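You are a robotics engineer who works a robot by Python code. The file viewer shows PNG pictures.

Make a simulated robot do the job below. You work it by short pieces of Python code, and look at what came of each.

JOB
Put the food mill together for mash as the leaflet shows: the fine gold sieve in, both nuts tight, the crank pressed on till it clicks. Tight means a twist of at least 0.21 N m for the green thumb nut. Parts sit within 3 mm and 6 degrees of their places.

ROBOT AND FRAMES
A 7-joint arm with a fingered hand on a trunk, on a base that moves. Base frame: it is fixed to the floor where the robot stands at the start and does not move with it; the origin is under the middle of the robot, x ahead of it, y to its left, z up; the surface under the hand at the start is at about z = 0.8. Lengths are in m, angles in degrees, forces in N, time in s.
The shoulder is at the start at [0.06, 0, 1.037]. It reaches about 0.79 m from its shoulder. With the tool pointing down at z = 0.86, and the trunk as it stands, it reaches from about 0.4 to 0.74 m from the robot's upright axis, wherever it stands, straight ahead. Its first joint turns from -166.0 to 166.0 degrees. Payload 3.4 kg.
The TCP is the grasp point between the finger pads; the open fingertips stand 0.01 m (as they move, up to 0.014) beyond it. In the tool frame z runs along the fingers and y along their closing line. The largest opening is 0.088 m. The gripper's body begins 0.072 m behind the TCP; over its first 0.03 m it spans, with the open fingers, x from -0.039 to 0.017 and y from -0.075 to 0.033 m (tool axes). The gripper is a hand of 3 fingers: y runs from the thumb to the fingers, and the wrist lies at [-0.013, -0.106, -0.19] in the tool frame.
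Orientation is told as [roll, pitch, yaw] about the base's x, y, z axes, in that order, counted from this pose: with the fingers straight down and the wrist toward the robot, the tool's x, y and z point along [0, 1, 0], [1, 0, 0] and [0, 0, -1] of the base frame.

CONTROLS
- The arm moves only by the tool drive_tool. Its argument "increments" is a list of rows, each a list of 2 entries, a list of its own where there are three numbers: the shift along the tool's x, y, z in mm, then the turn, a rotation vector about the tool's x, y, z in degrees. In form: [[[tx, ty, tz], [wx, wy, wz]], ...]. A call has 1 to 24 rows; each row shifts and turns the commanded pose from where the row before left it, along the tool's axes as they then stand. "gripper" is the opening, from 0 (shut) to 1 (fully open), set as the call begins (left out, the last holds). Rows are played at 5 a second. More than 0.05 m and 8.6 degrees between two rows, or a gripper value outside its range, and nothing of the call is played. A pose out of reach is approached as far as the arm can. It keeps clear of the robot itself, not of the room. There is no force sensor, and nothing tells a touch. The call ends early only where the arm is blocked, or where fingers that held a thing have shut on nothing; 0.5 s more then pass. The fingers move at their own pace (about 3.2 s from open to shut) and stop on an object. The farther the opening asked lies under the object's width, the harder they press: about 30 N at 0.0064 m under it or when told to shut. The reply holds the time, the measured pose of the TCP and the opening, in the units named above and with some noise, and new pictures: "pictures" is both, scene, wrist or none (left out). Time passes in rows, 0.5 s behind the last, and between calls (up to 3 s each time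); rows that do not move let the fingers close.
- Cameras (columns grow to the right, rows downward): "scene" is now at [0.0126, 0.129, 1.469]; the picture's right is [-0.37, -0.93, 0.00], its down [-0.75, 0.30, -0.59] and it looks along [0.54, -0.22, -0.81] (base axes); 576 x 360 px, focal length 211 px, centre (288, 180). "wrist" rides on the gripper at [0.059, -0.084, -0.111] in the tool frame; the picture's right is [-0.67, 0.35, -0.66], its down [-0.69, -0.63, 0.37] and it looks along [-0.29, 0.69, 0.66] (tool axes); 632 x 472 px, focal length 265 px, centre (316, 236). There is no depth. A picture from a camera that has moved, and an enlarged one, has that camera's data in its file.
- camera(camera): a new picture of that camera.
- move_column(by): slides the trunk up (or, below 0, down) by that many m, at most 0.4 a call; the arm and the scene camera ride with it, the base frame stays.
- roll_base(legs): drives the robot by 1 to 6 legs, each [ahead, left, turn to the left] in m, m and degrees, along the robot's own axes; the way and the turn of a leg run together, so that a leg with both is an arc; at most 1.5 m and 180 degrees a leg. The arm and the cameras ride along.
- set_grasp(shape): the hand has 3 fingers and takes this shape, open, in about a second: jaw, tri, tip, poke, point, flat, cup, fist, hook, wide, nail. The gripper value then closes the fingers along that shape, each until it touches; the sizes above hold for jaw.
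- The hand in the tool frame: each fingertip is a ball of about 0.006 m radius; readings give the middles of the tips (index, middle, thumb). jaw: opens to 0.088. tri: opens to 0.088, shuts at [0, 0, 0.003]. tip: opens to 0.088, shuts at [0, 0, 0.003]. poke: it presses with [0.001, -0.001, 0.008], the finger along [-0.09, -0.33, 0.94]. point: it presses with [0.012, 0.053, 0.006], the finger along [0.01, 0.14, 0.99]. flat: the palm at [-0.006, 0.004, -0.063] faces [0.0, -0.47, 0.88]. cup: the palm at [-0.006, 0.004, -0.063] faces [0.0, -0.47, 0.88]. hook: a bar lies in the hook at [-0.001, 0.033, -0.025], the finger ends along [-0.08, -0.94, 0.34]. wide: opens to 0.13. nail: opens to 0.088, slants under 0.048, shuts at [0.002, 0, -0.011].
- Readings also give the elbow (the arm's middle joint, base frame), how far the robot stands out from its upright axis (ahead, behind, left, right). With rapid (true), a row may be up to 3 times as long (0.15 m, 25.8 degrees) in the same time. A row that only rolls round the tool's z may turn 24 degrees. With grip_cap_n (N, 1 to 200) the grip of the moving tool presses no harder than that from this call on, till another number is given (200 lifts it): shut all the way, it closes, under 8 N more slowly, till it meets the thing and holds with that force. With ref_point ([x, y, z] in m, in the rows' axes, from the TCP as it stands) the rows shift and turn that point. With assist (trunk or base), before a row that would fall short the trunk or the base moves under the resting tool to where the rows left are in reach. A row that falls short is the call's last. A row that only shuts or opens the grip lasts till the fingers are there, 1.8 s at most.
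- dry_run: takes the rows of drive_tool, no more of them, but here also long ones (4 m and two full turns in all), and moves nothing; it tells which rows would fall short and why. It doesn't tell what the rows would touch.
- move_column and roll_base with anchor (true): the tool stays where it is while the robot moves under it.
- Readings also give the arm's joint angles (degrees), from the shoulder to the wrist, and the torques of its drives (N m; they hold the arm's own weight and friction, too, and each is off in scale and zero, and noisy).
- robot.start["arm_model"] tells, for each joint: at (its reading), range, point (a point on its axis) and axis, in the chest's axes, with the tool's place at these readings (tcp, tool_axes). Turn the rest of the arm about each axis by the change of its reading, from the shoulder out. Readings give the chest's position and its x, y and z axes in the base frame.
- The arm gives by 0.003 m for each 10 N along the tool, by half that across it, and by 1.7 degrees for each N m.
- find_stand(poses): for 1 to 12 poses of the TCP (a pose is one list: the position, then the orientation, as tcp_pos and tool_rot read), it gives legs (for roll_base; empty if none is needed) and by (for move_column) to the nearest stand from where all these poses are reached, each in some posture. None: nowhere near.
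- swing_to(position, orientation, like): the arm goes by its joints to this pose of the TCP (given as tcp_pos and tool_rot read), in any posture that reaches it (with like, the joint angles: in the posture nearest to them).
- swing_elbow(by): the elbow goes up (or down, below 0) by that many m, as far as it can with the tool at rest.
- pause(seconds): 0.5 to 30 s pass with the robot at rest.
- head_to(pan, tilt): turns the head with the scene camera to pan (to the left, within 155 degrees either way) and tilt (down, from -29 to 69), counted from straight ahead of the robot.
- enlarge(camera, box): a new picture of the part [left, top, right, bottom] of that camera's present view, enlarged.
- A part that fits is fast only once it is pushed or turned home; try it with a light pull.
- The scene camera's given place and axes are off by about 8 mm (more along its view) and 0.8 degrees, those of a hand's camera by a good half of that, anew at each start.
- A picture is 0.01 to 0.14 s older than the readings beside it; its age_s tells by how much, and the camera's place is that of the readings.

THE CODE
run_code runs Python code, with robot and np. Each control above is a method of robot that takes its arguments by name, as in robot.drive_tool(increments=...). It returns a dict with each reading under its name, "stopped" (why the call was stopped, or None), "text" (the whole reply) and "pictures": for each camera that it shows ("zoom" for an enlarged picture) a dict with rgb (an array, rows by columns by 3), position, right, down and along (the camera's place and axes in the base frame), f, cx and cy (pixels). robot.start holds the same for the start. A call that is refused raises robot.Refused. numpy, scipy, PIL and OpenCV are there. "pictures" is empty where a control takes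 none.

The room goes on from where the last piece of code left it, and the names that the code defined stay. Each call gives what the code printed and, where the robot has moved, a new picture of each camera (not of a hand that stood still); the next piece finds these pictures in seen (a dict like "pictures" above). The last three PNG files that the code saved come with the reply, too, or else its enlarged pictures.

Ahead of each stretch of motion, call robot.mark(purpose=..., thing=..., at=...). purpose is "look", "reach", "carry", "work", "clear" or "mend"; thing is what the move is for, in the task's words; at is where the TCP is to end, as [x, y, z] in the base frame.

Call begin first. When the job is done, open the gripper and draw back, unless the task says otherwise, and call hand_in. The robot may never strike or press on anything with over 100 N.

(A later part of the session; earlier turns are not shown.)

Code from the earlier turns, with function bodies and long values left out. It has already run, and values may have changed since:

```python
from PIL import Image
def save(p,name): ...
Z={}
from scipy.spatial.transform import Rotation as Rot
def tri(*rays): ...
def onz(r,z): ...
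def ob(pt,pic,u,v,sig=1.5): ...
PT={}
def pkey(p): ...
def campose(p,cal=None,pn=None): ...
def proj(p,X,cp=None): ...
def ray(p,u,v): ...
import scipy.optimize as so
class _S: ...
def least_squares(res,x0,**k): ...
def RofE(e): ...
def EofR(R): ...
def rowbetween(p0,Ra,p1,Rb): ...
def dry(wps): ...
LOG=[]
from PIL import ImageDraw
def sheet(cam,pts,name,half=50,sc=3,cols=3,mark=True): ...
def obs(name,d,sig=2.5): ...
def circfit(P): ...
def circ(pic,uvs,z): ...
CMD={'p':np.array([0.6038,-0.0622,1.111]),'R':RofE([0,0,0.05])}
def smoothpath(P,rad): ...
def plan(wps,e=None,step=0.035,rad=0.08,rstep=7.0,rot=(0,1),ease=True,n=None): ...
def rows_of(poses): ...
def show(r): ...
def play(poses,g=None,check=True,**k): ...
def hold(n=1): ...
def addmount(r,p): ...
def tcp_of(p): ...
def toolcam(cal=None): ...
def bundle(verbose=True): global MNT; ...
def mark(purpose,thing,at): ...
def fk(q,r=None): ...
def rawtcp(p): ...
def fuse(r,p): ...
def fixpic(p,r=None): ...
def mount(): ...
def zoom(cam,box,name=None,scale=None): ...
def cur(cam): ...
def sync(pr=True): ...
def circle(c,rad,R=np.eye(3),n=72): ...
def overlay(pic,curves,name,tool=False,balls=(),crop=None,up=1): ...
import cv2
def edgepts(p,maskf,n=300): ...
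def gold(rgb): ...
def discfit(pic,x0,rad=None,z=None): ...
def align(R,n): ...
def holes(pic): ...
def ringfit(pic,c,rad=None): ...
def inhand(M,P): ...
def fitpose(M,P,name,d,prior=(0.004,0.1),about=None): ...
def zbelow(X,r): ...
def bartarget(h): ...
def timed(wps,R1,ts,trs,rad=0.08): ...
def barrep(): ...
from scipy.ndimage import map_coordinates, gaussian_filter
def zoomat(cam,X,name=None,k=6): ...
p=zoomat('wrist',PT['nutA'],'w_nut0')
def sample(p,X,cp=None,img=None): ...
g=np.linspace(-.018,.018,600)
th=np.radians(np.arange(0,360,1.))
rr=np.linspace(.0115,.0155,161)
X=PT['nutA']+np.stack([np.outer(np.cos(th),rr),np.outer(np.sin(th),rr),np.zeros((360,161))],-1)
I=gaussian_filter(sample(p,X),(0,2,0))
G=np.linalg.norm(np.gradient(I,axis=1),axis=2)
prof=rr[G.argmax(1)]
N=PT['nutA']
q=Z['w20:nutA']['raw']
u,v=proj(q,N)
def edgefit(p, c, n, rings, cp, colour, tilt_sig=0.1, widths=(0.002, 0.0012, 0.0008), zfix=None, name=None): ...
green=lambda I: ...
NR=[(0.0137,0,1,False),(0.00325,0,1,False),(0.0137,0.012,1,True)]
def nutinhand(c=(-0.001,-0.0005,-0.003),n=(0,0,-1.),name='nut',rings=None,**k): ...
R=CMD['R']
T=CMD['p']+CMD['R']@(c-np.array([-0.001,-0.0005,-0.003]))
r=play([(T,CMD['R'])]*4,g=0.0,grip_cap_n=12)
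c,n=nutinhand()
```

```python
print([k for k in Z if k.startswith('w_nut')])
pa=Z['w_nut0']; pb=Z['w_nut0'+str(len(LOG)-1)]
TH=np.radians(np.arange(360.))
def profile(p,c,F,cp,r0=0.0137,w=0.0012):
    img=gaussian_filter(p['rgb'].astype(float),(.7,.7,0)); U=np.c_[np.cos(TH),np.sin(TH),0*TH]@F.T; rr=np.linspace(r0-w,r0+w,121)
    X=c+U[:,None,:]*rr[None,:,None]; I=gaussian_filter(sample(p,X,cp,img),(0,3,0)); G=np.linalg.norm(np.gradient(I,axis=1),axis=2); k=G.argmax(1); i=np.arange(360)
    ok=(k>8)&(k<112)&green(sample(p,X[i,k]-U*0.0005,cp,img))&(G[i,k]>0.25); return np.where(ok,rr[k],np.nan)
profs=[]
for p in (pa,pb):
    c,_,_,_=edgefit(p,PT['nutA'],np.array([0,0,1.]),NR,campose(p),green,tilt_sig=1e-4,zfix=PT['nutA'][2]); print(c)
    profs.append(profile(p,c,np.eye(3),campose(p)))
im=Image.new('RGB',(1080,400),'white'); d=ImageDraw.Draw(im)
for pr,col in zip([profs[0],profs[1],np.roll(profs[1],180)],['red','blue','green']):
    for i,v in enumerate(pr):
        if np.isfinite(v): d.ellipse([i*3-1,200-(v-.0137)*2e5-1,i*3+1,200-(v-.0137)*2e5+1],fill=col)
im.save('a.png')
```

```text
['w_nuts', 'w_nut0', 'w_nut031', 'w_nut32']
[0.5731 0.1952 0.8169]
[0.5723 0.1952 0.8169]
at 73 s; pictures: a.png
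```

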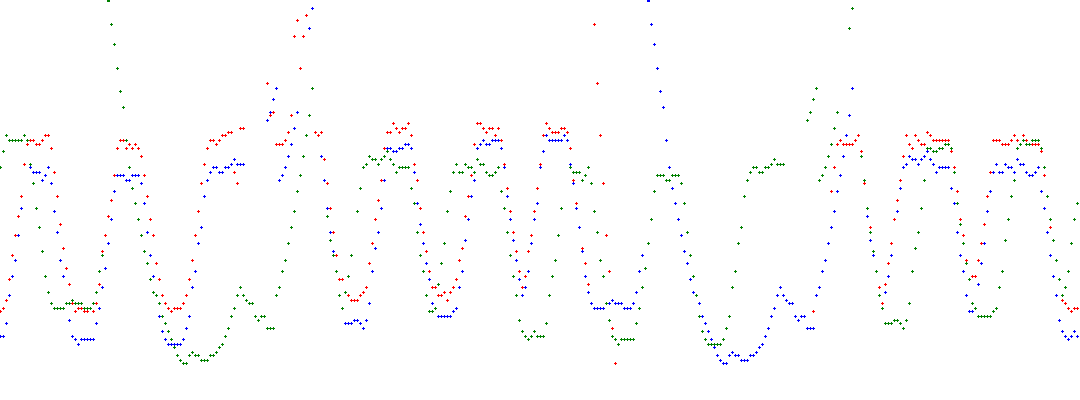

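```python
pr=profs[0].copy()-0.00004; pr[195:282]=np.nan; pr[80:104]=np.nan
best=[]
for Nn in (48,52,56,60,64,72):
  for k in (12,13,14):
    for ph in np.linspace(0,2*np.pi/Nn,6,endpoint=False):
      for thr in (-.2,-.1,0,.1):
        a=np.arange(Nn)*2*np.pi/Nn; v=np.where(np.sin(k*a+ph+1e-6)>thr,0.014,0.01316)
        t=np.interp(np.radians(np.arange(0,360,.5)),a,v,period=2*np.pi)
        idx=(np.arange(360)[None]*2-np.arange(720)[:,None])%720
        e=np.nanmean(np.abs(t[idx]-pr),1); best.append((e.min(),Nn,k,ph,thr,e.argmin()/2))
best.sort(); print(best[:4])
_,Nn,k,ph,thr,sp0=best[0]; _a=np.arange(Nn)*2*np.pi/Nn; _v=np.where(np.sin(k*_a+ph+1e-6)>thr,0.014,0.01316)
def knurl(t): return np.interp(t,_a,_v,period=2*np.pi)
def nutfit(p,c,n,cp,xref,name=None,tilt_sig=0.1,hole=True):
    rings=NR if hole else [NR[0],NR[2]]
    c,n,_,_=edgefit(p,c,n,[(0.0136 if r>0.01 else r,h,w,nr) for r,h,w,nr in rings],cp,green,tilt_sig=tilt_sig,widths=(0.003,0.002,0.0012,0.0009))
    a=xref-n*(n@xref); a/=np.linalg.norm(a); F=np.array([a,np.cross(n,a),n]).T; o=cp[0]; U=np.c_[np.cos(TH),np.sin(TH),0*TH]@F.T
    v=o-c; v-=n*(v@n); cs=U@v/np.linalg.norm(v)
    p0=profile(p,c,F,cp,0.0136,0.001); p1=profile(p,c-0.012*n,F,cp,0.0136,0.001); p1[cs<0.35]=np.nan; p0[np.abs(cs)<0.18]=np.nan
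    e=np.array([np.nanmean(np.minimum(np.abs(np.r_[p0,p1]-np.tile(knurl(TH-s),2)),0.0004)) for s in TH]); s0=TH[e.argmin()]
    data=[((c-h*n+U*q[:,None])[np.isfinite(q)]-o,h) for q,h in ((p0,0),(p1,0.012))]
    def un(x): return c+x[:3],F@Rot.from_rotvec([x[3],x[4],0]).as_matrix()
    def res(x):
        cc,Fx=un(x); r=[]
        for D,h in data:
            c1=cc-h*Fx[:,2]; X=(o+D*(((c1-o)@Fx[:,2])/(D@Fx[:,2]))[:,None]-c1)@Fx; r.append((np.hypot(X[:,0],X[:,1])-knurl(np.arctan2(X[:,1],X[:,0])-x[5]))/0.00008)
        return np.concatenate(r+[x[3:5]/tilt_sig])
    cands=[i for i in np.argsort(e) if e[i]<=min(e[i-1],e[(i+1)%360])][:8]
    ss=sorted([so.least_squares(res,np.r_[np.zeros(5),TH[i]],loss='cauchy',x_scale=[1e-3]*3+[.03]*3) for i in cands],key=lambda s:s.cost); x=ss[0].x
    cc,Fx=un(x)
    if name:
        q=dict(p); q['sc']=1.8; u,v=proj(q,cc-0.006*Fx[:,2],cp); tool=np.allclose(cp[0],toolcam()[0]); t=TH[::2]
        overlay(q,[cc-h*Fx[:,2]+(np.c_[np.cos(t),np.sin(t),0*t]*knurl(t-x[5])[:,None])@Fx.T for h in (0,0.012)],name,tool,crop=(int(u-450),int(v-380),int(u+400),int(v+380)))
    return cc,Fx[:,2],np.degrees(x[5])%360,[(round(np.degrees(s.x[5])%360),round(s.cost)) for s in ss[:3]]
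def nutinhand(c=(-0.001,-0.0005,-0.003),n=(0,0,-1.),name='nut',p=None,**k):
    if p is None: p=zoomat('wrist',CMD['p']+CMD['R']@(np.array(c)+[0,0,0.006]),'w_'+str(name)+str(len(LOG)))
    c,n,s,alt=nutfit(p,np.array(c,float),np.array(n,float),toolcam(),np.array([0,1.,0]),name=name,**k)
    print('nut in tool mm',np.round(c*1e3,2),'tilt',np.round(np.degrees(n[:2]),1),'spin',round(s,1),alt,'| world',CMD['p']+CMD['R']@c,np.round(np.degrees((CMD['R']@n)[:2]),1),round((s+EofR(CMD['R'])[2])%360,1)); return c,n
nutinhand(p=pb,name='a'); c,n=nutinhand()
```

```text
[(np.float64(0.00011048387096774163), 48, 12, np.float64(0.0), 0, np.float64(9.0)), (np.float64(0.00011048387096774163), 48, 12, np.float64(0.02181661564992912), 0, np.float64(9.0)), (np.float64(0.00011048387096774163), 48, 12, np.float64(0.04363323129985824), 0, np.float64(9.0)), (np.float64(0.00011048387096774163), 48, 12, np.float64(0.06544984694978735), 0, np.float64(9.0))]
nut in tool mm [-0.56 -1.21 -3.42] tilt [-0.  -0.2] spin 24.2 [(24, 230), (294, 230), (264, 230)] | world [0.5728 0.1957 0.8159] [-0.   0.1] 38.9
nut in tool mm [-0.31 -0.86 -4.51] tilt [0.9 0.6] spin 147.4 [(147, 81), (177, 81), (27, 81)] | world [0.573 0.196 0.817] [0.5 1.2] 162.1
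at 73 s; pictures: a.png, nut.png
```

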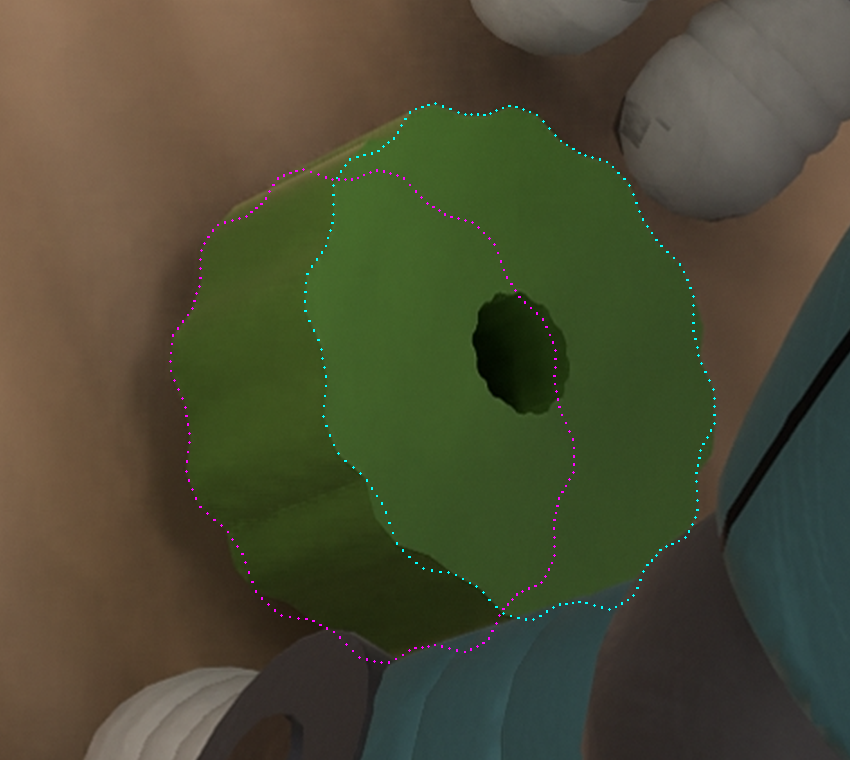

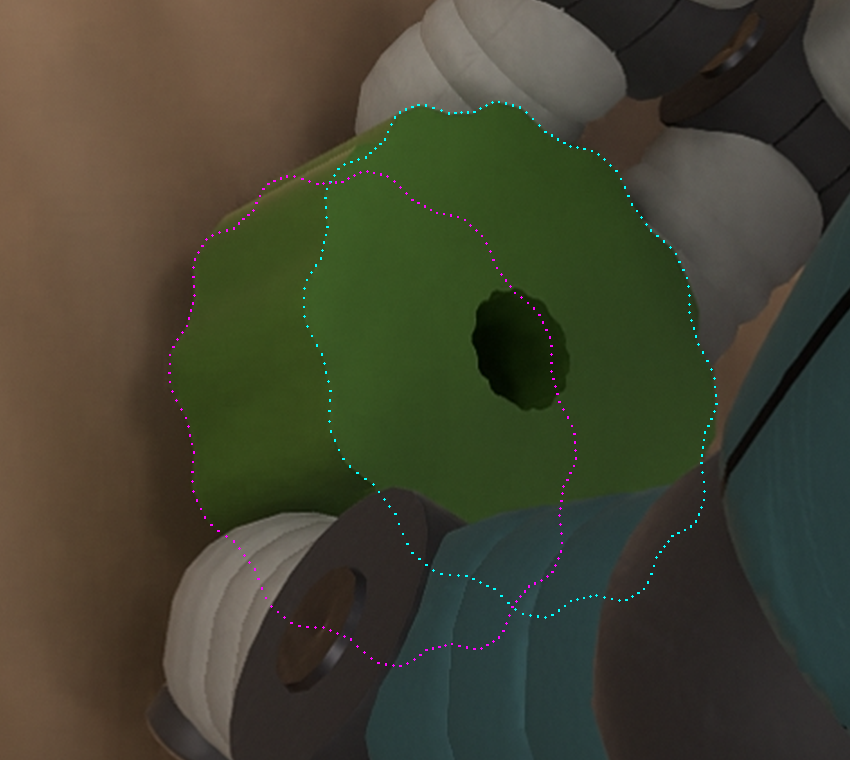

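```python
best=[]
for an,a in enumerate([np.linspace(0,2*np.pi,48,endpoint=False),2*np.pi*np.arange(48)/48,np.arange(48)/48*2*np.pi]):
  for fn,f in enumerate([np.sin(12*a),np.cos(12*a),-np.sin(12*a),-np.cos(12*a),np.cos(12*np.arctan2(np.sin(a),np.cos(a))),np.sin(12*np.arctan2(np.sin(a),np.cos(a)))]):
    for fl in (1,-1):
        v=np.where(f>0,0.014,0.01316)[::fl]; t=np.interp(np.radians(np.arange(0,360,.5)),_a,v,period=2*np.pi)
        e=np.nanmean(np.abs(t[idx]-pr),1); best.append((e.min(),an,fn,fl,e.argmin()/2,v))
best.sort(key=lambda b:b[0]); print([b[:5] for b in best[:4]])
if best[0][0]<7e-5: _v=best[0][5]
nutinhand(p=pb,name='a'); c,n=nutinhand()
```

```text
[(np.float64(6.367741935483876e-05), 1, 3, 1, np.float64(84.0)), (np.float64(8.35161290322581e-05), 2, 2, 1, np.float64(346.5)), (np.float64(8.53870967741934e-05), 0, 3, 1, np.float64(24.0)), (np.float64(8.538709677419364e-05), 0, 2, 1, np.float64(226.5))]
nut in tool mm [-0.59 -1.17 -3.34] tilt [-0.  -0.2] spin 189.3 [(189, 190), (69, 201), (39, 286)] | world [0.5728 0.1957 0.8158] [-0.   0.1] 204.0
nut in tool mm [-0.36 -0.76 -4.37] tilt [0.9 0.5] spin 72.5 [(72, 47), (192, 75), (102, 91)] | world [0.5732 0.196  0.8168] [0.4 1.1] 87.2
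at 73 s; pictures: a.png, nut.png
```

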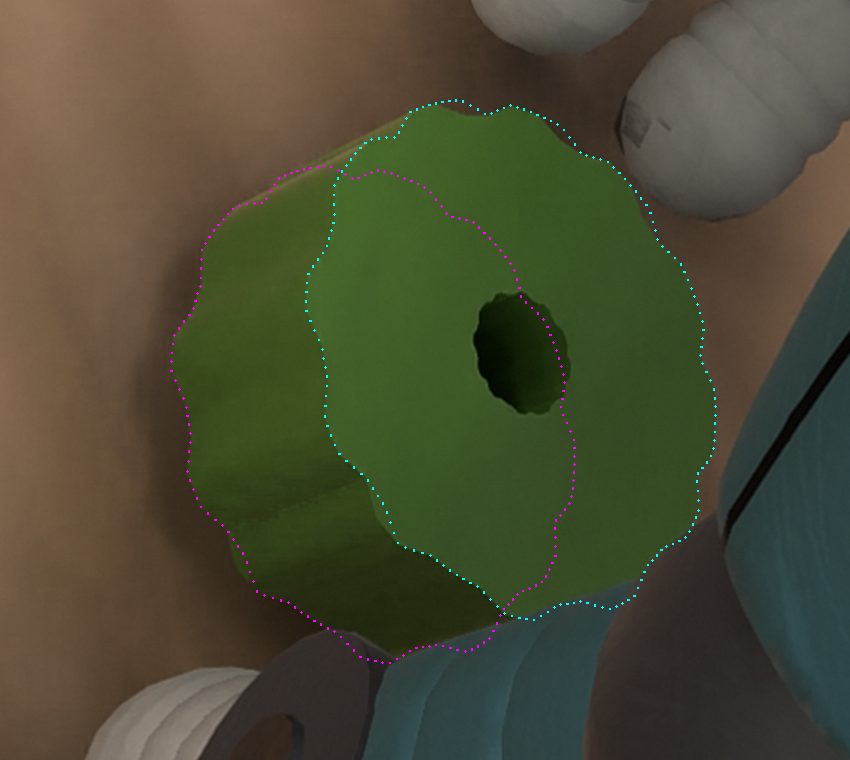

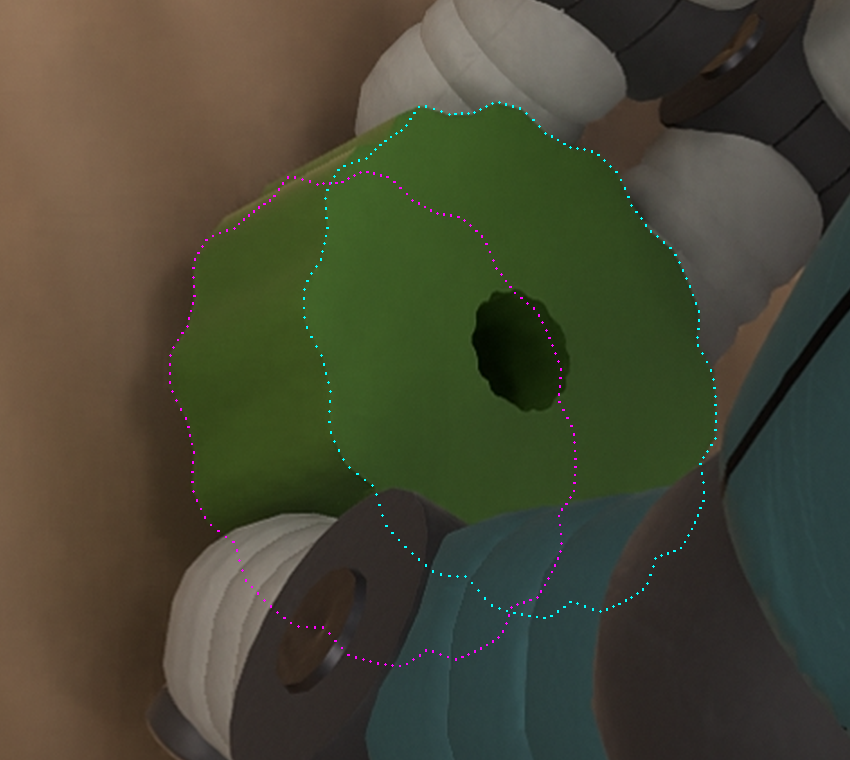

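```python
est=[]
for p in (pa,pb,Z['w_nuts']):
    cp=campose(p); c_,n_,s_,_=nutfit(p,PT['nutA'],np.array([0,0,1.]),cp,np.array([1.,0,0]),tilt_sig=1e-3); print(c_,s_%30)
    v=cp[0]-c_; v[2]=0; cs=np.c_[np.cos(TH),np.sin(TH)]@v[:2]/np.linalg.norm(v)
    p0=profile(p,c_,np.eye(3),cp,0.0136,0.0009); p1=profile(p,c_-[0,0,.012],np.eye(3),cp,0.0136,0.0009); p1[cs<0.3]=np.nan
    if p is pa: p0[197:275]=np.nan; p1[197:275]=np.nan
    if p is pb: p0[(cs>0)]=np.nan; p0[240:280]=np.nan
    for q in (p0,p1): est.append(np.interp((84+7.5*np.arange(48))%360,np.arange(360),q))
est=np.array(est)
for e in est: print(''.join('?' if np.isnan(x) else '#' if x>0.0136 else '.' for x in e))
print(''.join('#' if x>0.0136 else '.' for x in _v),'model')
w=np.array([2,2,2,2,1,1])[:,None]*np.isfinite(est); m=np.nansum(est*w,0)/np.maximum(w.sum(0),1e-9); _v=np.where(m>0.0136,0.014,0.01316)
print(''.join('#' if x>0.0136 else '.' for x in _v),'new')
nutinhand(p=pb,name='a'); c,n=nutinhand()
```

```text
[0.5729 0.1953 0.8172] 24.014053465681357
[0.5729 0.195  0.8162] 24.015480425460538
[0.5729 0.1948 0.8165] 24.06868051787589
?###..##..##.##???????????##.###.###..##..##..##
??##..##..##.##?????????????????????????????????
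???????????????????????????#.###.###..##..##..#?
??##..##..##.##.?..?????????????????????????????
.###..##??##.##...##.###..##.###.###..##..##.?##
?????????..?????????????????????????????????????
..##..##..##.###.###.###.###.###.###..##..##..#. model
.###..##..##.##....#.###..##.###.###..##..##..## new
nut in tool mm [-0.57 -1.19 -3.38] tilt [-0.1 -0.2] spin 69.3 [(69, 105), (279, 237), (159, 250)] | world [0.5728 0.1957 0.8159] [-0. -0.] 84.0
nut in tool mm [-0.36 -0.75 -4.38] tilt [0.9 0.5] spin 72.5 [(72, 40), (162, 105), (102, 108)] | world [0.5732 0.196  0.8168] [0.4 1.1] 87.2
at 73 s; pictures: a.png, nut.png
```

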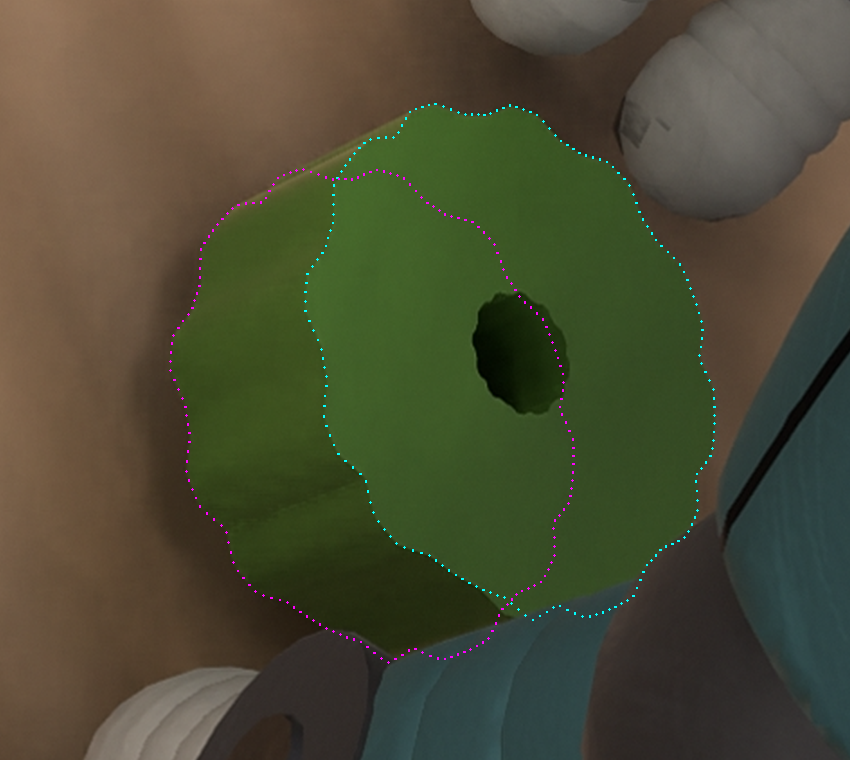

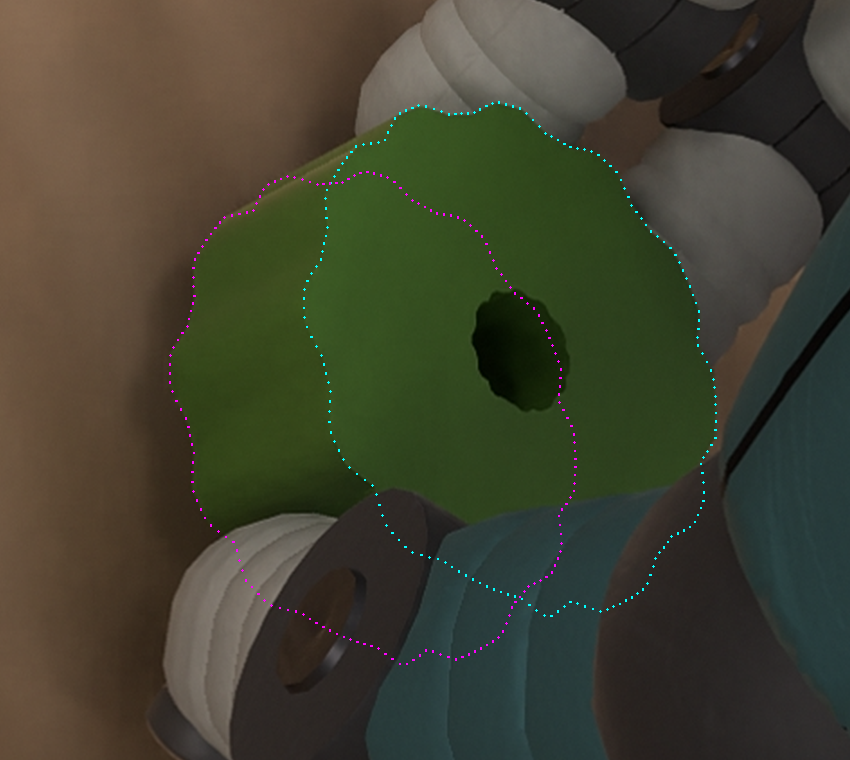

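```python
_v[18]=0.014; _v[1]=0.01316
SL=PT['studLtop'].copy(); R=align(RofE([0,0,120]),-n); T=SL+[0,0,0.016+0.006]-R@c; p=CMD['p']
mark('carry','green thumb nut',T-[0,0,0.008])
ps=timed([[p[0],p[1],1.04],[T[0],T[1],1.04],T],R,[10,22,32,32,32,32,30,26,24,22,20,18,16,14,12,9,6],[0,0,0,2,5,7]+[8]*10+[4],rad=0.06)
r=play(ps); sync(); print(r['text'])
c,n=nutinhand(c,n)
sheet('wrist',['studLtop','shaft','studRtop','nutB','greypin','leafBLi'],'w29',half=150,sc=1)
zoom('scene',[215,135,279,175],'s_nut2')
```

```text
t 76.8 stop None cmd [0.6254 0.1002 1.0135] [  0.89  -0.54 120.  ] | err mm [ 0.2 -1.6 -1. ] [0.9, -0.7, 120.0] gap 0.0183 tq [0.02, -9.88, 2.79, -4.27, 0.43, 0.2, 0.02]
sync [0.6258 0.0979 1.0128] [  0.87  -0.76 120.02] d [ 0.4 -2.2 -0.7] trio [[0.2, -0.6, 0.3], [-0.2, 0.7, -0.3], [0.0, -0.0, 0.3]]
time: 76.8
tcp_pos: [0.6256, 0.0986, 1.0125]
tool_rot: [0.9, -0.7, 120.0]
finger_gap: 0.0183
shape: jaw
fingertips: [[0.0065, 0.0149, 0.0045], [-0.0092, 0.0137, 0.0028], [-0.0007, -0.019, 0.0025]]
joint angles: [25.9, 44.6, 50.7, 65.5, 3.7, 92.2, -101.9]
joint torques: [0.02, -9.88, 2.79, -4.27, 0.43, 0.2, 0.02]
elbow: [0.3912, -0.0731, 1.2086]
joints allow a turn about the tool's z of: [110.0, -30.0]
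trunk travel left (down, up): [-0.51, 0.08]
robot x, y, heading: [0.1446, -0.0075, -0.1]
stands out: [0.602, 0.268, 0.247, 0.247]
chest position: [0.1421, -0.0099, 1.0366]
chest axes: [[1.0, 0.0, 0.0], [0.0, 1.0, -0.0005], [0.0, 0.0005, 1.0]]
head pan, tilt: [-22.0, 54.2]
nut in tool mm [-0.04 -0.9  -4.42] tilt [0.9 0.4] spin 72.6 [(73, 57), (103, 77), (163, 88)] | world [0.6264 0.0972 1.0172] [ 0.1 -0.3] 192.7
w29 studLtop [150.1 149.9]
w29 shaft [449.8 149.9]
w29 nutB [749.9 150.2]
w29 greypin [150.4 450.2]
w29 leafBLi [449.9 450.1]
at 77 s; pictures: scene, wrist, nut.png, w29.png, s_nut2.png
```

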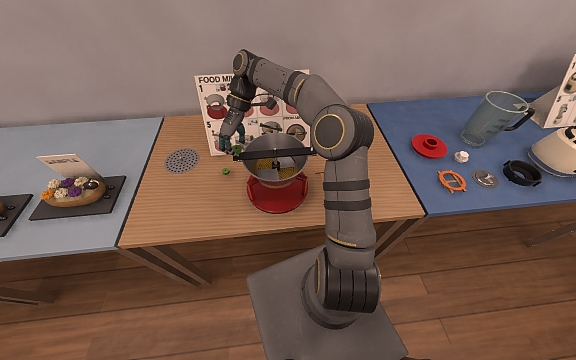

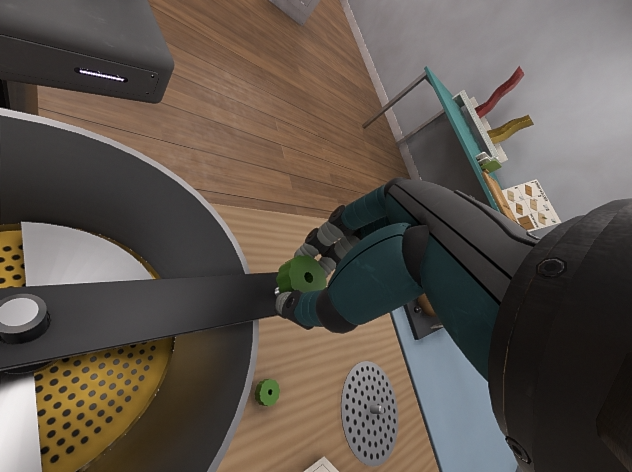

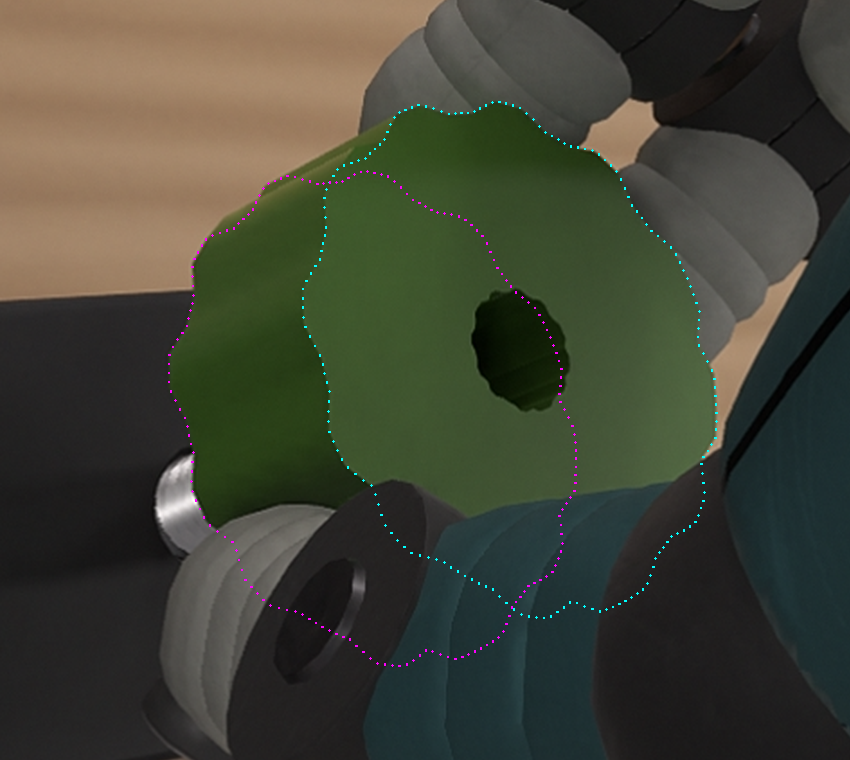

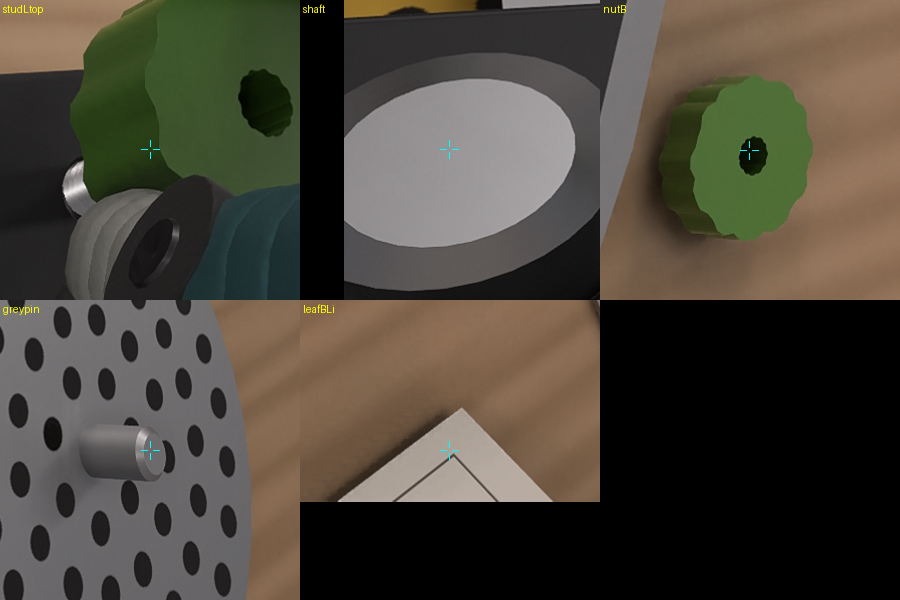

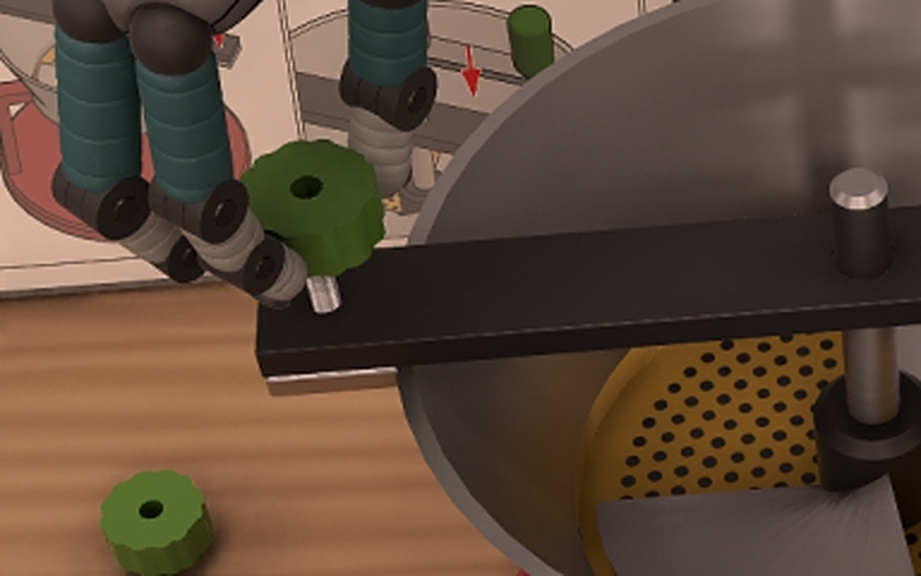

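```python
obs('w29',{'nutB':(753,156),'greypin':(154,454),'leafBLi':(454,455),'shaft':(453,163,4)},1.2)
ob('nutB','s_nut2',151,509,1.5); ob('shaft','s_nut2',859,184,1.5)
ob('h1','s_nut2',306,186,1.5); ob('h1','w29:studLtop',265,103,1.2)
bundle(['h1','studLtop','shaft']); sync()
print((PT['h1']-PT['studLtop'])*1e3, 'tool',CMD['R'].T@(PT['h1']-CMD['p'])*1e3)
c,n=nutinhand(c,n,name=None)
```

```text
cost 35.8 245
{'scene': array([-0.0027,  0.0004,  0.0138,  0.0059, -0.005 , -0.0036]), 'wrist': array([ 0.0017,  0.0031, -0.0059, -0.0022,  0.0046, -0.0032])} [0.0009 0.001  0.0008 0.0013 0.0011 0.0009 0.0004 0.0003 0.0005 0.0009
 0.0008 0.0007]
h1 [0.6259 0.0972 1.017 ] [0.0004 0.0004 0.0007]
shaft [ 0.5967 -0.01    1.0051] [0.0003 0.0003 0.0007]
studLtop [0.6264 0.0997 0.9957] [0.0004 0.0003 0.0007]
sync [0.6253 0.0978 1.0128] [  0.9   -0.76 120.02] d [-0.5 -0.1 -0. ] trio [[0.7, -0.5, 0.3], [0.3, 0.8, -0.3], [0.5, 0.1, 0.3]]
[-0.4736 -2.5248 21.2918] tool [-0.0977 -0.7901 -4.258 ]
nut in tool mm [-0.03 -0.78 -4.32] tilt [0.9 0.4] spin 72.6 [(73, 56), (103, 75), (163, 87)] | world [0.6258 0.0972 1.0171] [ 0.2 -0.3] 192.7
at 77 s; pictures: 445_zoom.png
```

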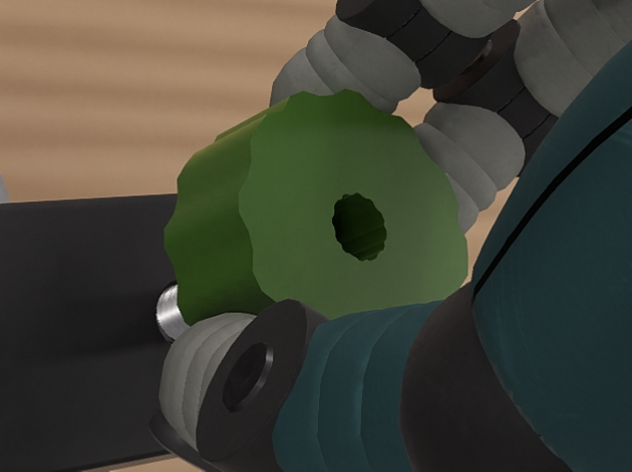

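```python
def blob(p,X,rad=0.0033):
    cp=campose(p); uv=(proj(p,X,cp)+.5)/p['sc']-.5; rp=rad*p['f']/np.linalg.norm(X-cp[0]); G=gaussian_filter(p['rgb'][...,1].astype(float),0.6)
    yy,xx=np.mgrid[:G.shape[0],:G.shape[1]]; win=np.hypot(xx-uv[0],yy-uv[1])<2.8*rp
    bg=np.percentile(G[win],60); lo=G[win].min(); m=(win&(G<lo+0.62*(bg-lo))).astype(np.uint8)
    nn,l,st,cc=cv2.connectedComponentsWithStats(m); i=l[win][G[win].argmin()]
    return (cc[i]+.5)*p['sc']-.5
def scenehole(X,name=None):
    p=zoomat('scene',X+[0,-0.02,-0.02],name); uv=blob(p,X); r_=ray(p,*uv)
    return onz(r_,X[2]),p,uv
SL=PT['studLtop'].copy(); R=CMD['R']; T=SL+[0,0,0.016+0.0015]-R@c
r=play([(T+[0,0,0.002],R),(T,R)]); sync()
c,n=nutinhand(c,n,name=None); X=CMD['p']+CMD['R']@c
h,p,uv=scenehole(X,'s_h2'); print('scene',(h-SL)*1e3,'wrist',(X-SL)*1e3)
sheet('wrist',{'h2':X,**{k:PT[k] for k in ['shaft','nutB','greypin','leafBLi']}},'w30',half=150,sc=1)
```

```text
t 77.7 stop None cmd [0.6259 0.1004 1.0089] [  0.9   -0.76 120.02] | err mm [ 1.1 -0.6 -0.7] [0.9, -0.7, 119.9] gap 0.0183 tq [0.13, -9.78, 2.65, -3.87, 0.41, 0.09, -0.03]
sync [0.6271 0.0999 1.008 ] [  0.92  -0.72 119.96] d [ 1.2 -0.5 -0.9] trio [[0.0, 0.1, -0.4], [-0.1, -0.1, 0.2], [0.3, 0.3, 1.1]]
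nut in tool mm [-0.28 -0.86 -4.14] tilt [-1.   0.3] spin 70.9 [(71, 56), (101, 71), (161, 83)] | world [0.6278 0.0993 1.0121] [1.9 0.6] 190.8
scene [ 2.711  -0.1641 16.3926] wrist [ 1.4413 -0.4132 16.3926]
w30 h2 [150.2 150.3]
w30 shaft [449.8 150.5]
w30 nutB [750.4 150.3]
w30 greypin [150.1 450.1]
w30 leafBLi [449.7 449.6]
at 78 s; pictures: scene, wrist, w30.png
```

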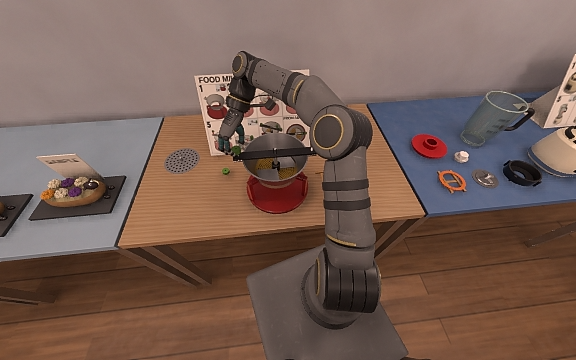

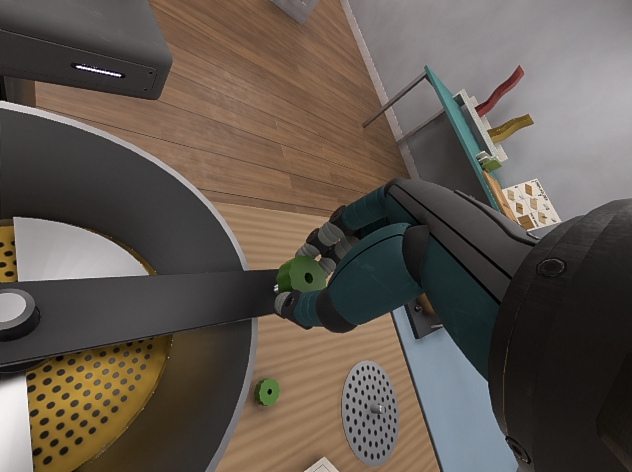

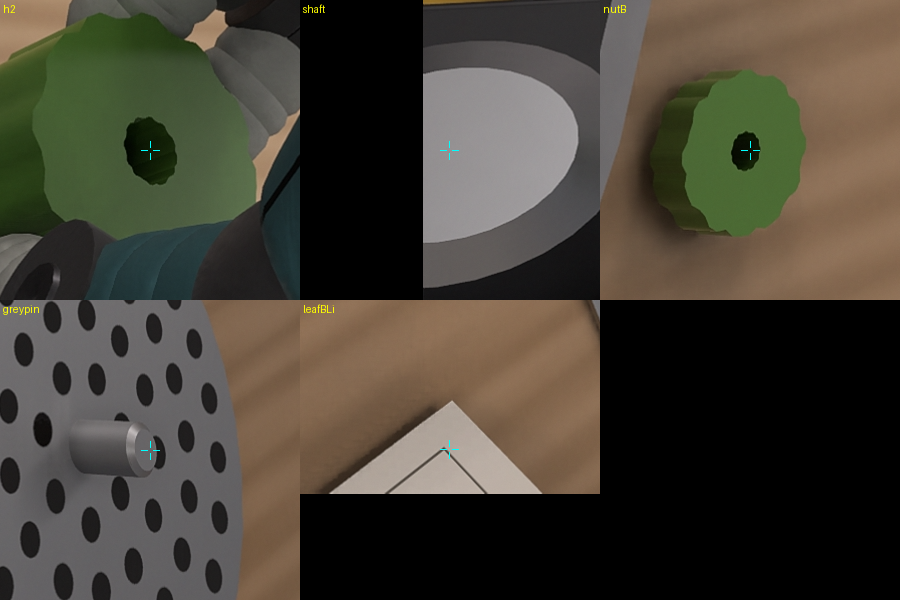

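```python
obs('w30',{'nutB':(746,151),'greypin':(146,450),'leafBLi':(444,448),'h2':(150.5,151)},1.2)
ob('h2','s_h2',*uv,1.5); ob('nutB','s_h2',*blob(Z['s_h2'],PT['nutB']),1.5)
bundle(['h2','studLtop']); sync()
print((PT['h2']-PT['studLtop'])*1e3, 'tool',CMD['R'].T@(PT['h2']-CMD['p'])*1e3)
c,n=nutinhand(c,n); print(LOG[-1]['fingertips'])
zoom('scene',[215,135,279,175],'s_nut3')
```

```text
cost 37.5 254
{'scene': array([-0.0028,  0.0004,  0.0139,  0.0059, -0.0048, -0.0036]), 'wrist': array([ 0.0017,  0.0031, -0.0059, -0.0025,  0.0046, -0.0033])} [0.0009 0.001  0.0008 0.0013 0.0011 0.0009 0.0004 0.0003 0.0005 0.0009
 0.0008 0.0006]
h2 [0.6281 0.0995 1.0129] [0.0004 0.0005 0.0008]
studLtop [0.6264 0.0996 0.9957] [0.0004 0.0003 0.0007]
sync [0.6273 0.1002 1.0086] [  0.9   -0.73 119.96] d [0.2 0.3 0.6] trio [[-0.2, -0.2, -1.0], [-0.3, -0.4, -0.4], [0.1, -0.0, 0.5]]
[ 1.7491 -0.1831 17.2307] tool [-0.3061 -1.0531 -4.3299]
nut in tool mm [-0.34 -0.86 -4.13] tilt [-1.   0.3] spin 70.9 [(71, 63), (101, 82), (161, 90)] | world [0.6281 0.0996 1.0127] [1.9 0.6] 190.8
[[0.005, 0.0147, 0.0035], [-0.0094, 0.0131, 0.0033], [0.0014, -0.0186, 0.0027]]
at 78 s; pictures: nut.png, s_nut3.png
```

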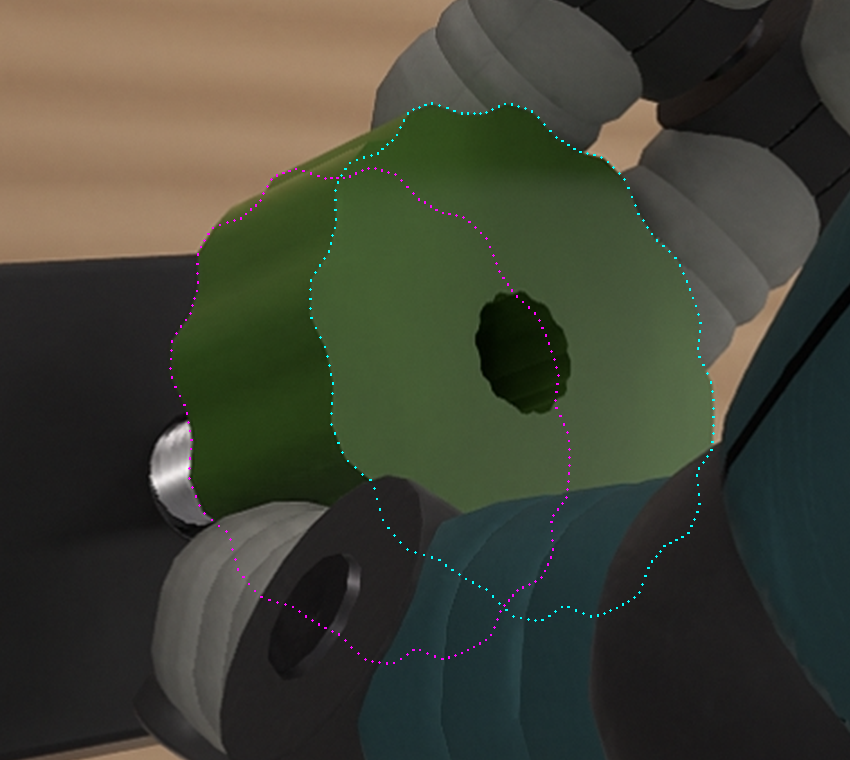

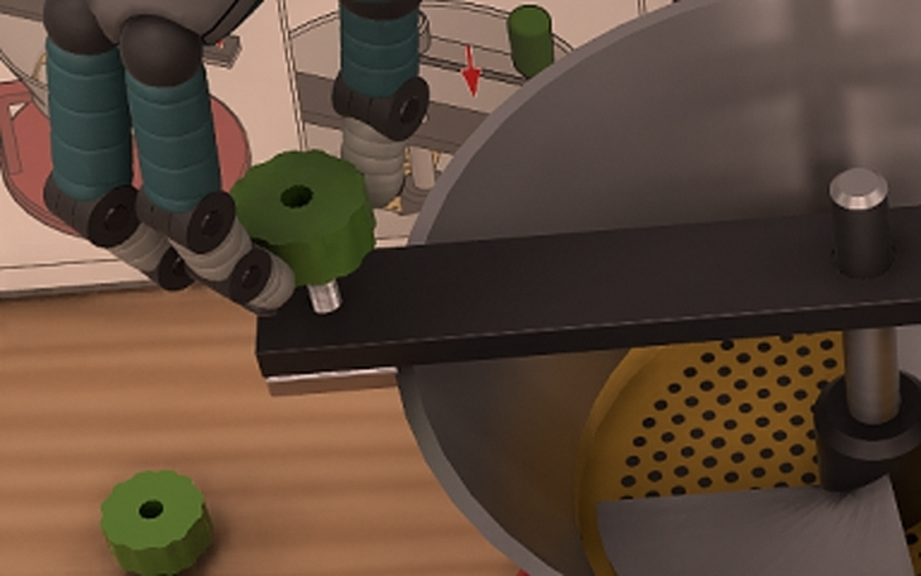

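```python
def nutcheck(S,name='nut',scene=True):
    global c,n
    sync(); c,n=nutinhand(c,n,name=name); X=CMD['p']+CMD['R']@c; print('  wrist: top-stud mm',np.round((X-S)*1e3,1),'tips',LOG[-1]['fingertips'])
    if scene:
        h,p,uv=scenehole(X,'s_h'+str(len(LOG))); o=campose(cur('wrist'))[0]; d=(X-o)/np.linalg.norm(X-o)
        print('  scene',np.round((h-S)*1e3,1),'tri',np.round((tri(ray(p,*uv),(o,d))[0]-S)*1e3,1))
        overlay(p,[circle(h,0.0033),circle(S-[0,0,0.0122],0.003)],'sc')
SL=PT['studLtop'].copy(); R=CMD['R']; T=SL-R@(c-0.016*n)
r=play([(T+[0,0,h],R) for h in (0.0008,-0.0002,-0.0015,-0.003)])
nutcheck(SL)
```

```text
t 79.0 stop None cmd [0.6261 0.1004 1.0046] [  0.9   -0.73 119.96] | err mm [-1.   1.   1.3] [0.8, -0.7, 119.9] gap 0.0189 tq [-0.21, -9.01, 2.56, -3.02, 0.33, 0.23, 0.02]
sync [0.6247 0.101  1.0063] [  0.83  -0.73 119.94] d [-1.4  0.6  1.7] trio [[-0.5, -0.3, 0.3], [0.4, 0.4, -0.4], [0.4, -0.3, 0.5]]
nut in tool mm [-0.35 -1.15 -4.96] tilt [1.6 0.9] spin 73.2 [(73, 68), (103, 97), (163, 111)] | world [0.6257 0.1002 1.0112] [-0.7 -0.3] 193.1
  wrist: top-stud mm [-0.7  0.5 15.5] tips [[0.005, 0.0147, 0.0035], [-0.0092, 0.0142, 0.0031], [0.0005, -0.0191, 0.0028]]
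  scene [-0.7  0.5 15.5] tri [-0.7  0.5 15.6]
at 79 s; pictures: scene, wrist, nut.png, sc.png
```

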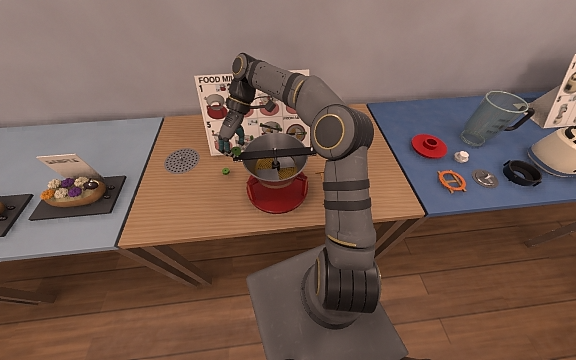

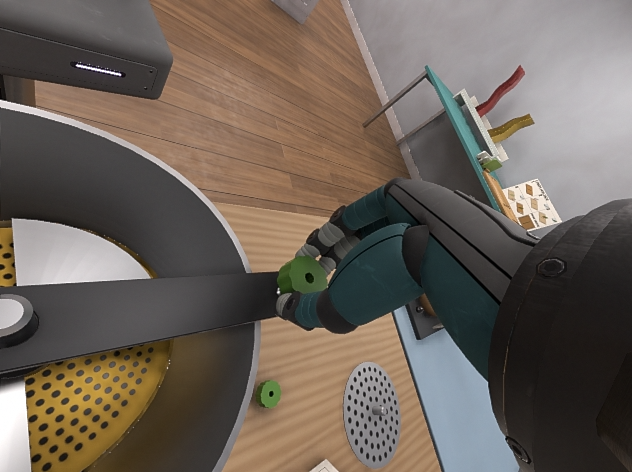

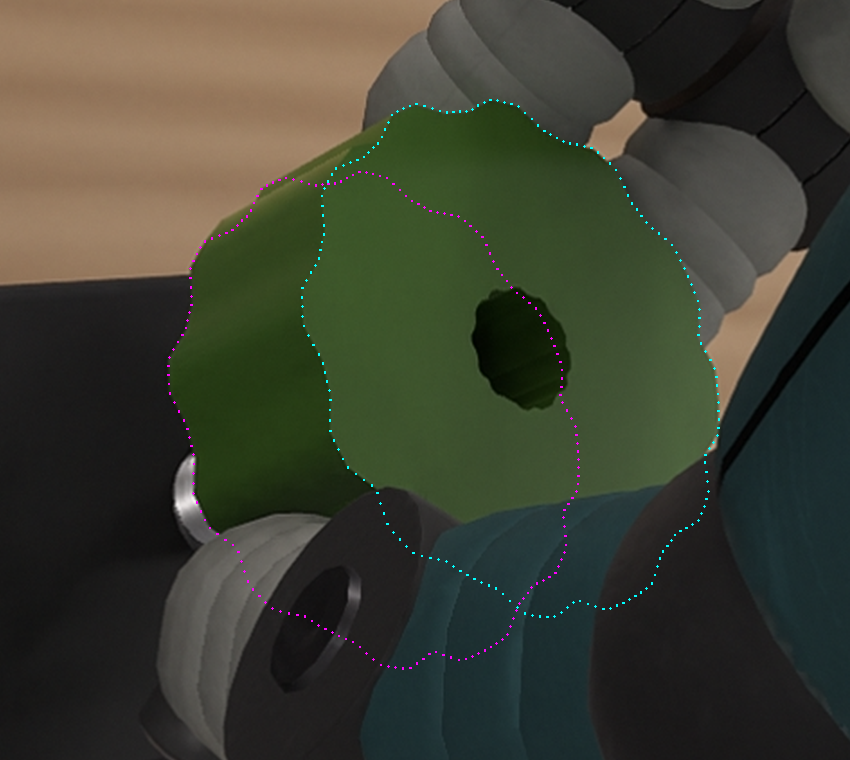

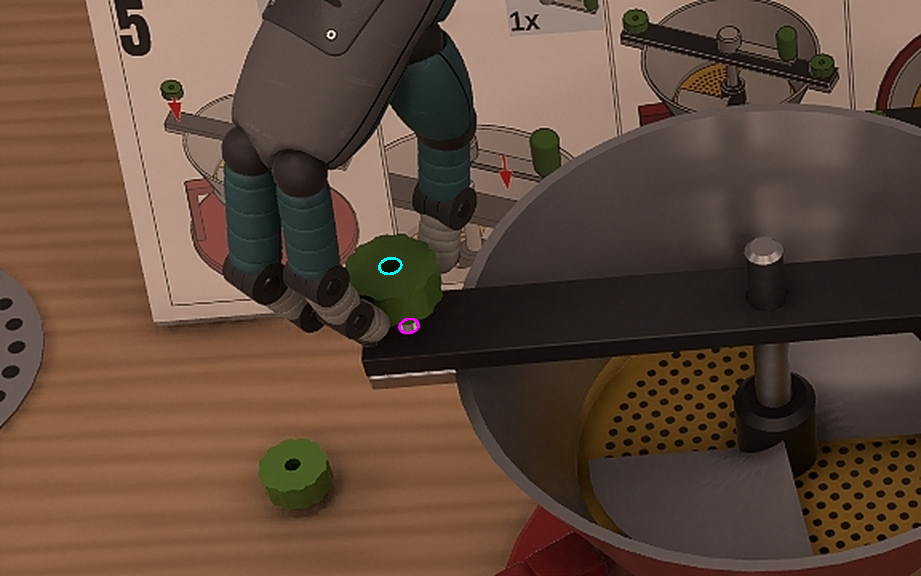

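```python
def turn(ang,axis_tool,shift=(0,0,0),step=8.4,R1=None):
    a=CMD['p']+CMD['R']@np.array(axis_tool); N=1
    while True:
        i=np.arange(N); w=np.minimum(1,np.minimum((i+1)/2,(N-i)/2)); t=np.cumsum(w)/w.sum()
        if np.diff(np.r_[0,t]).max()*abs(ang)<=step: break
        N+=1
    out=[]
    for s in t:
        R=Rot.from_euler('z',ang*s,degrees=True).as_matrix()@CMD['R']; out.append((a+np.array(shift)*s-R@np.array(axis_tool),R))
    return out
mark('work','green thumb nut',[SL[0],SL[1],0.996])
r=play(turn(-60,c-0.016*n,(0.0005,-0.0005,-0.0008)))
nutcheck(SL)
```

```text
t 81.4 stop None cmd [0.6264 0.1011 1.0055] [ 0.83 -0.73 59.94] | err mm [-1.3 -0.3 -1. ] [0.4, -0.8, 60.3] gap 0.0184 tq [0.44, -6.38, 1.03, -4.81, 0.42, -0.16, 0.05]
sync [0.6262 0.1003 1.0046] [ 0.44 -0.72 60.38] d [-0.3 -0.9 -0.9] trio [[1.0, -0.5, 0.1], [-1.1, 0.5, -0.1], [0.6, -0.5, -0.2]]
nut in tool mm [-0.45 -1.1  -4.34] tilt [1.  0.6] spin 73.4 [(73, 64), (103, 88), (163, 93)] | world [0.626  0.099  1.0089] [-0.5  0.2] 133.8
  wrist: top-stud mm [-0.4 -0.6 13.2] tips [[0.0047, 0.0152, 0.0041], [-0.0092, 0.0142, 0.0031], [0.0005, -0.0191, 0.0028]]
  scene [-0.3 -0.5 13.2] tri [-0.2 -0.5 13. ]
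at 81 s; pictures: scene, wrist, nut.png, sc.png
```

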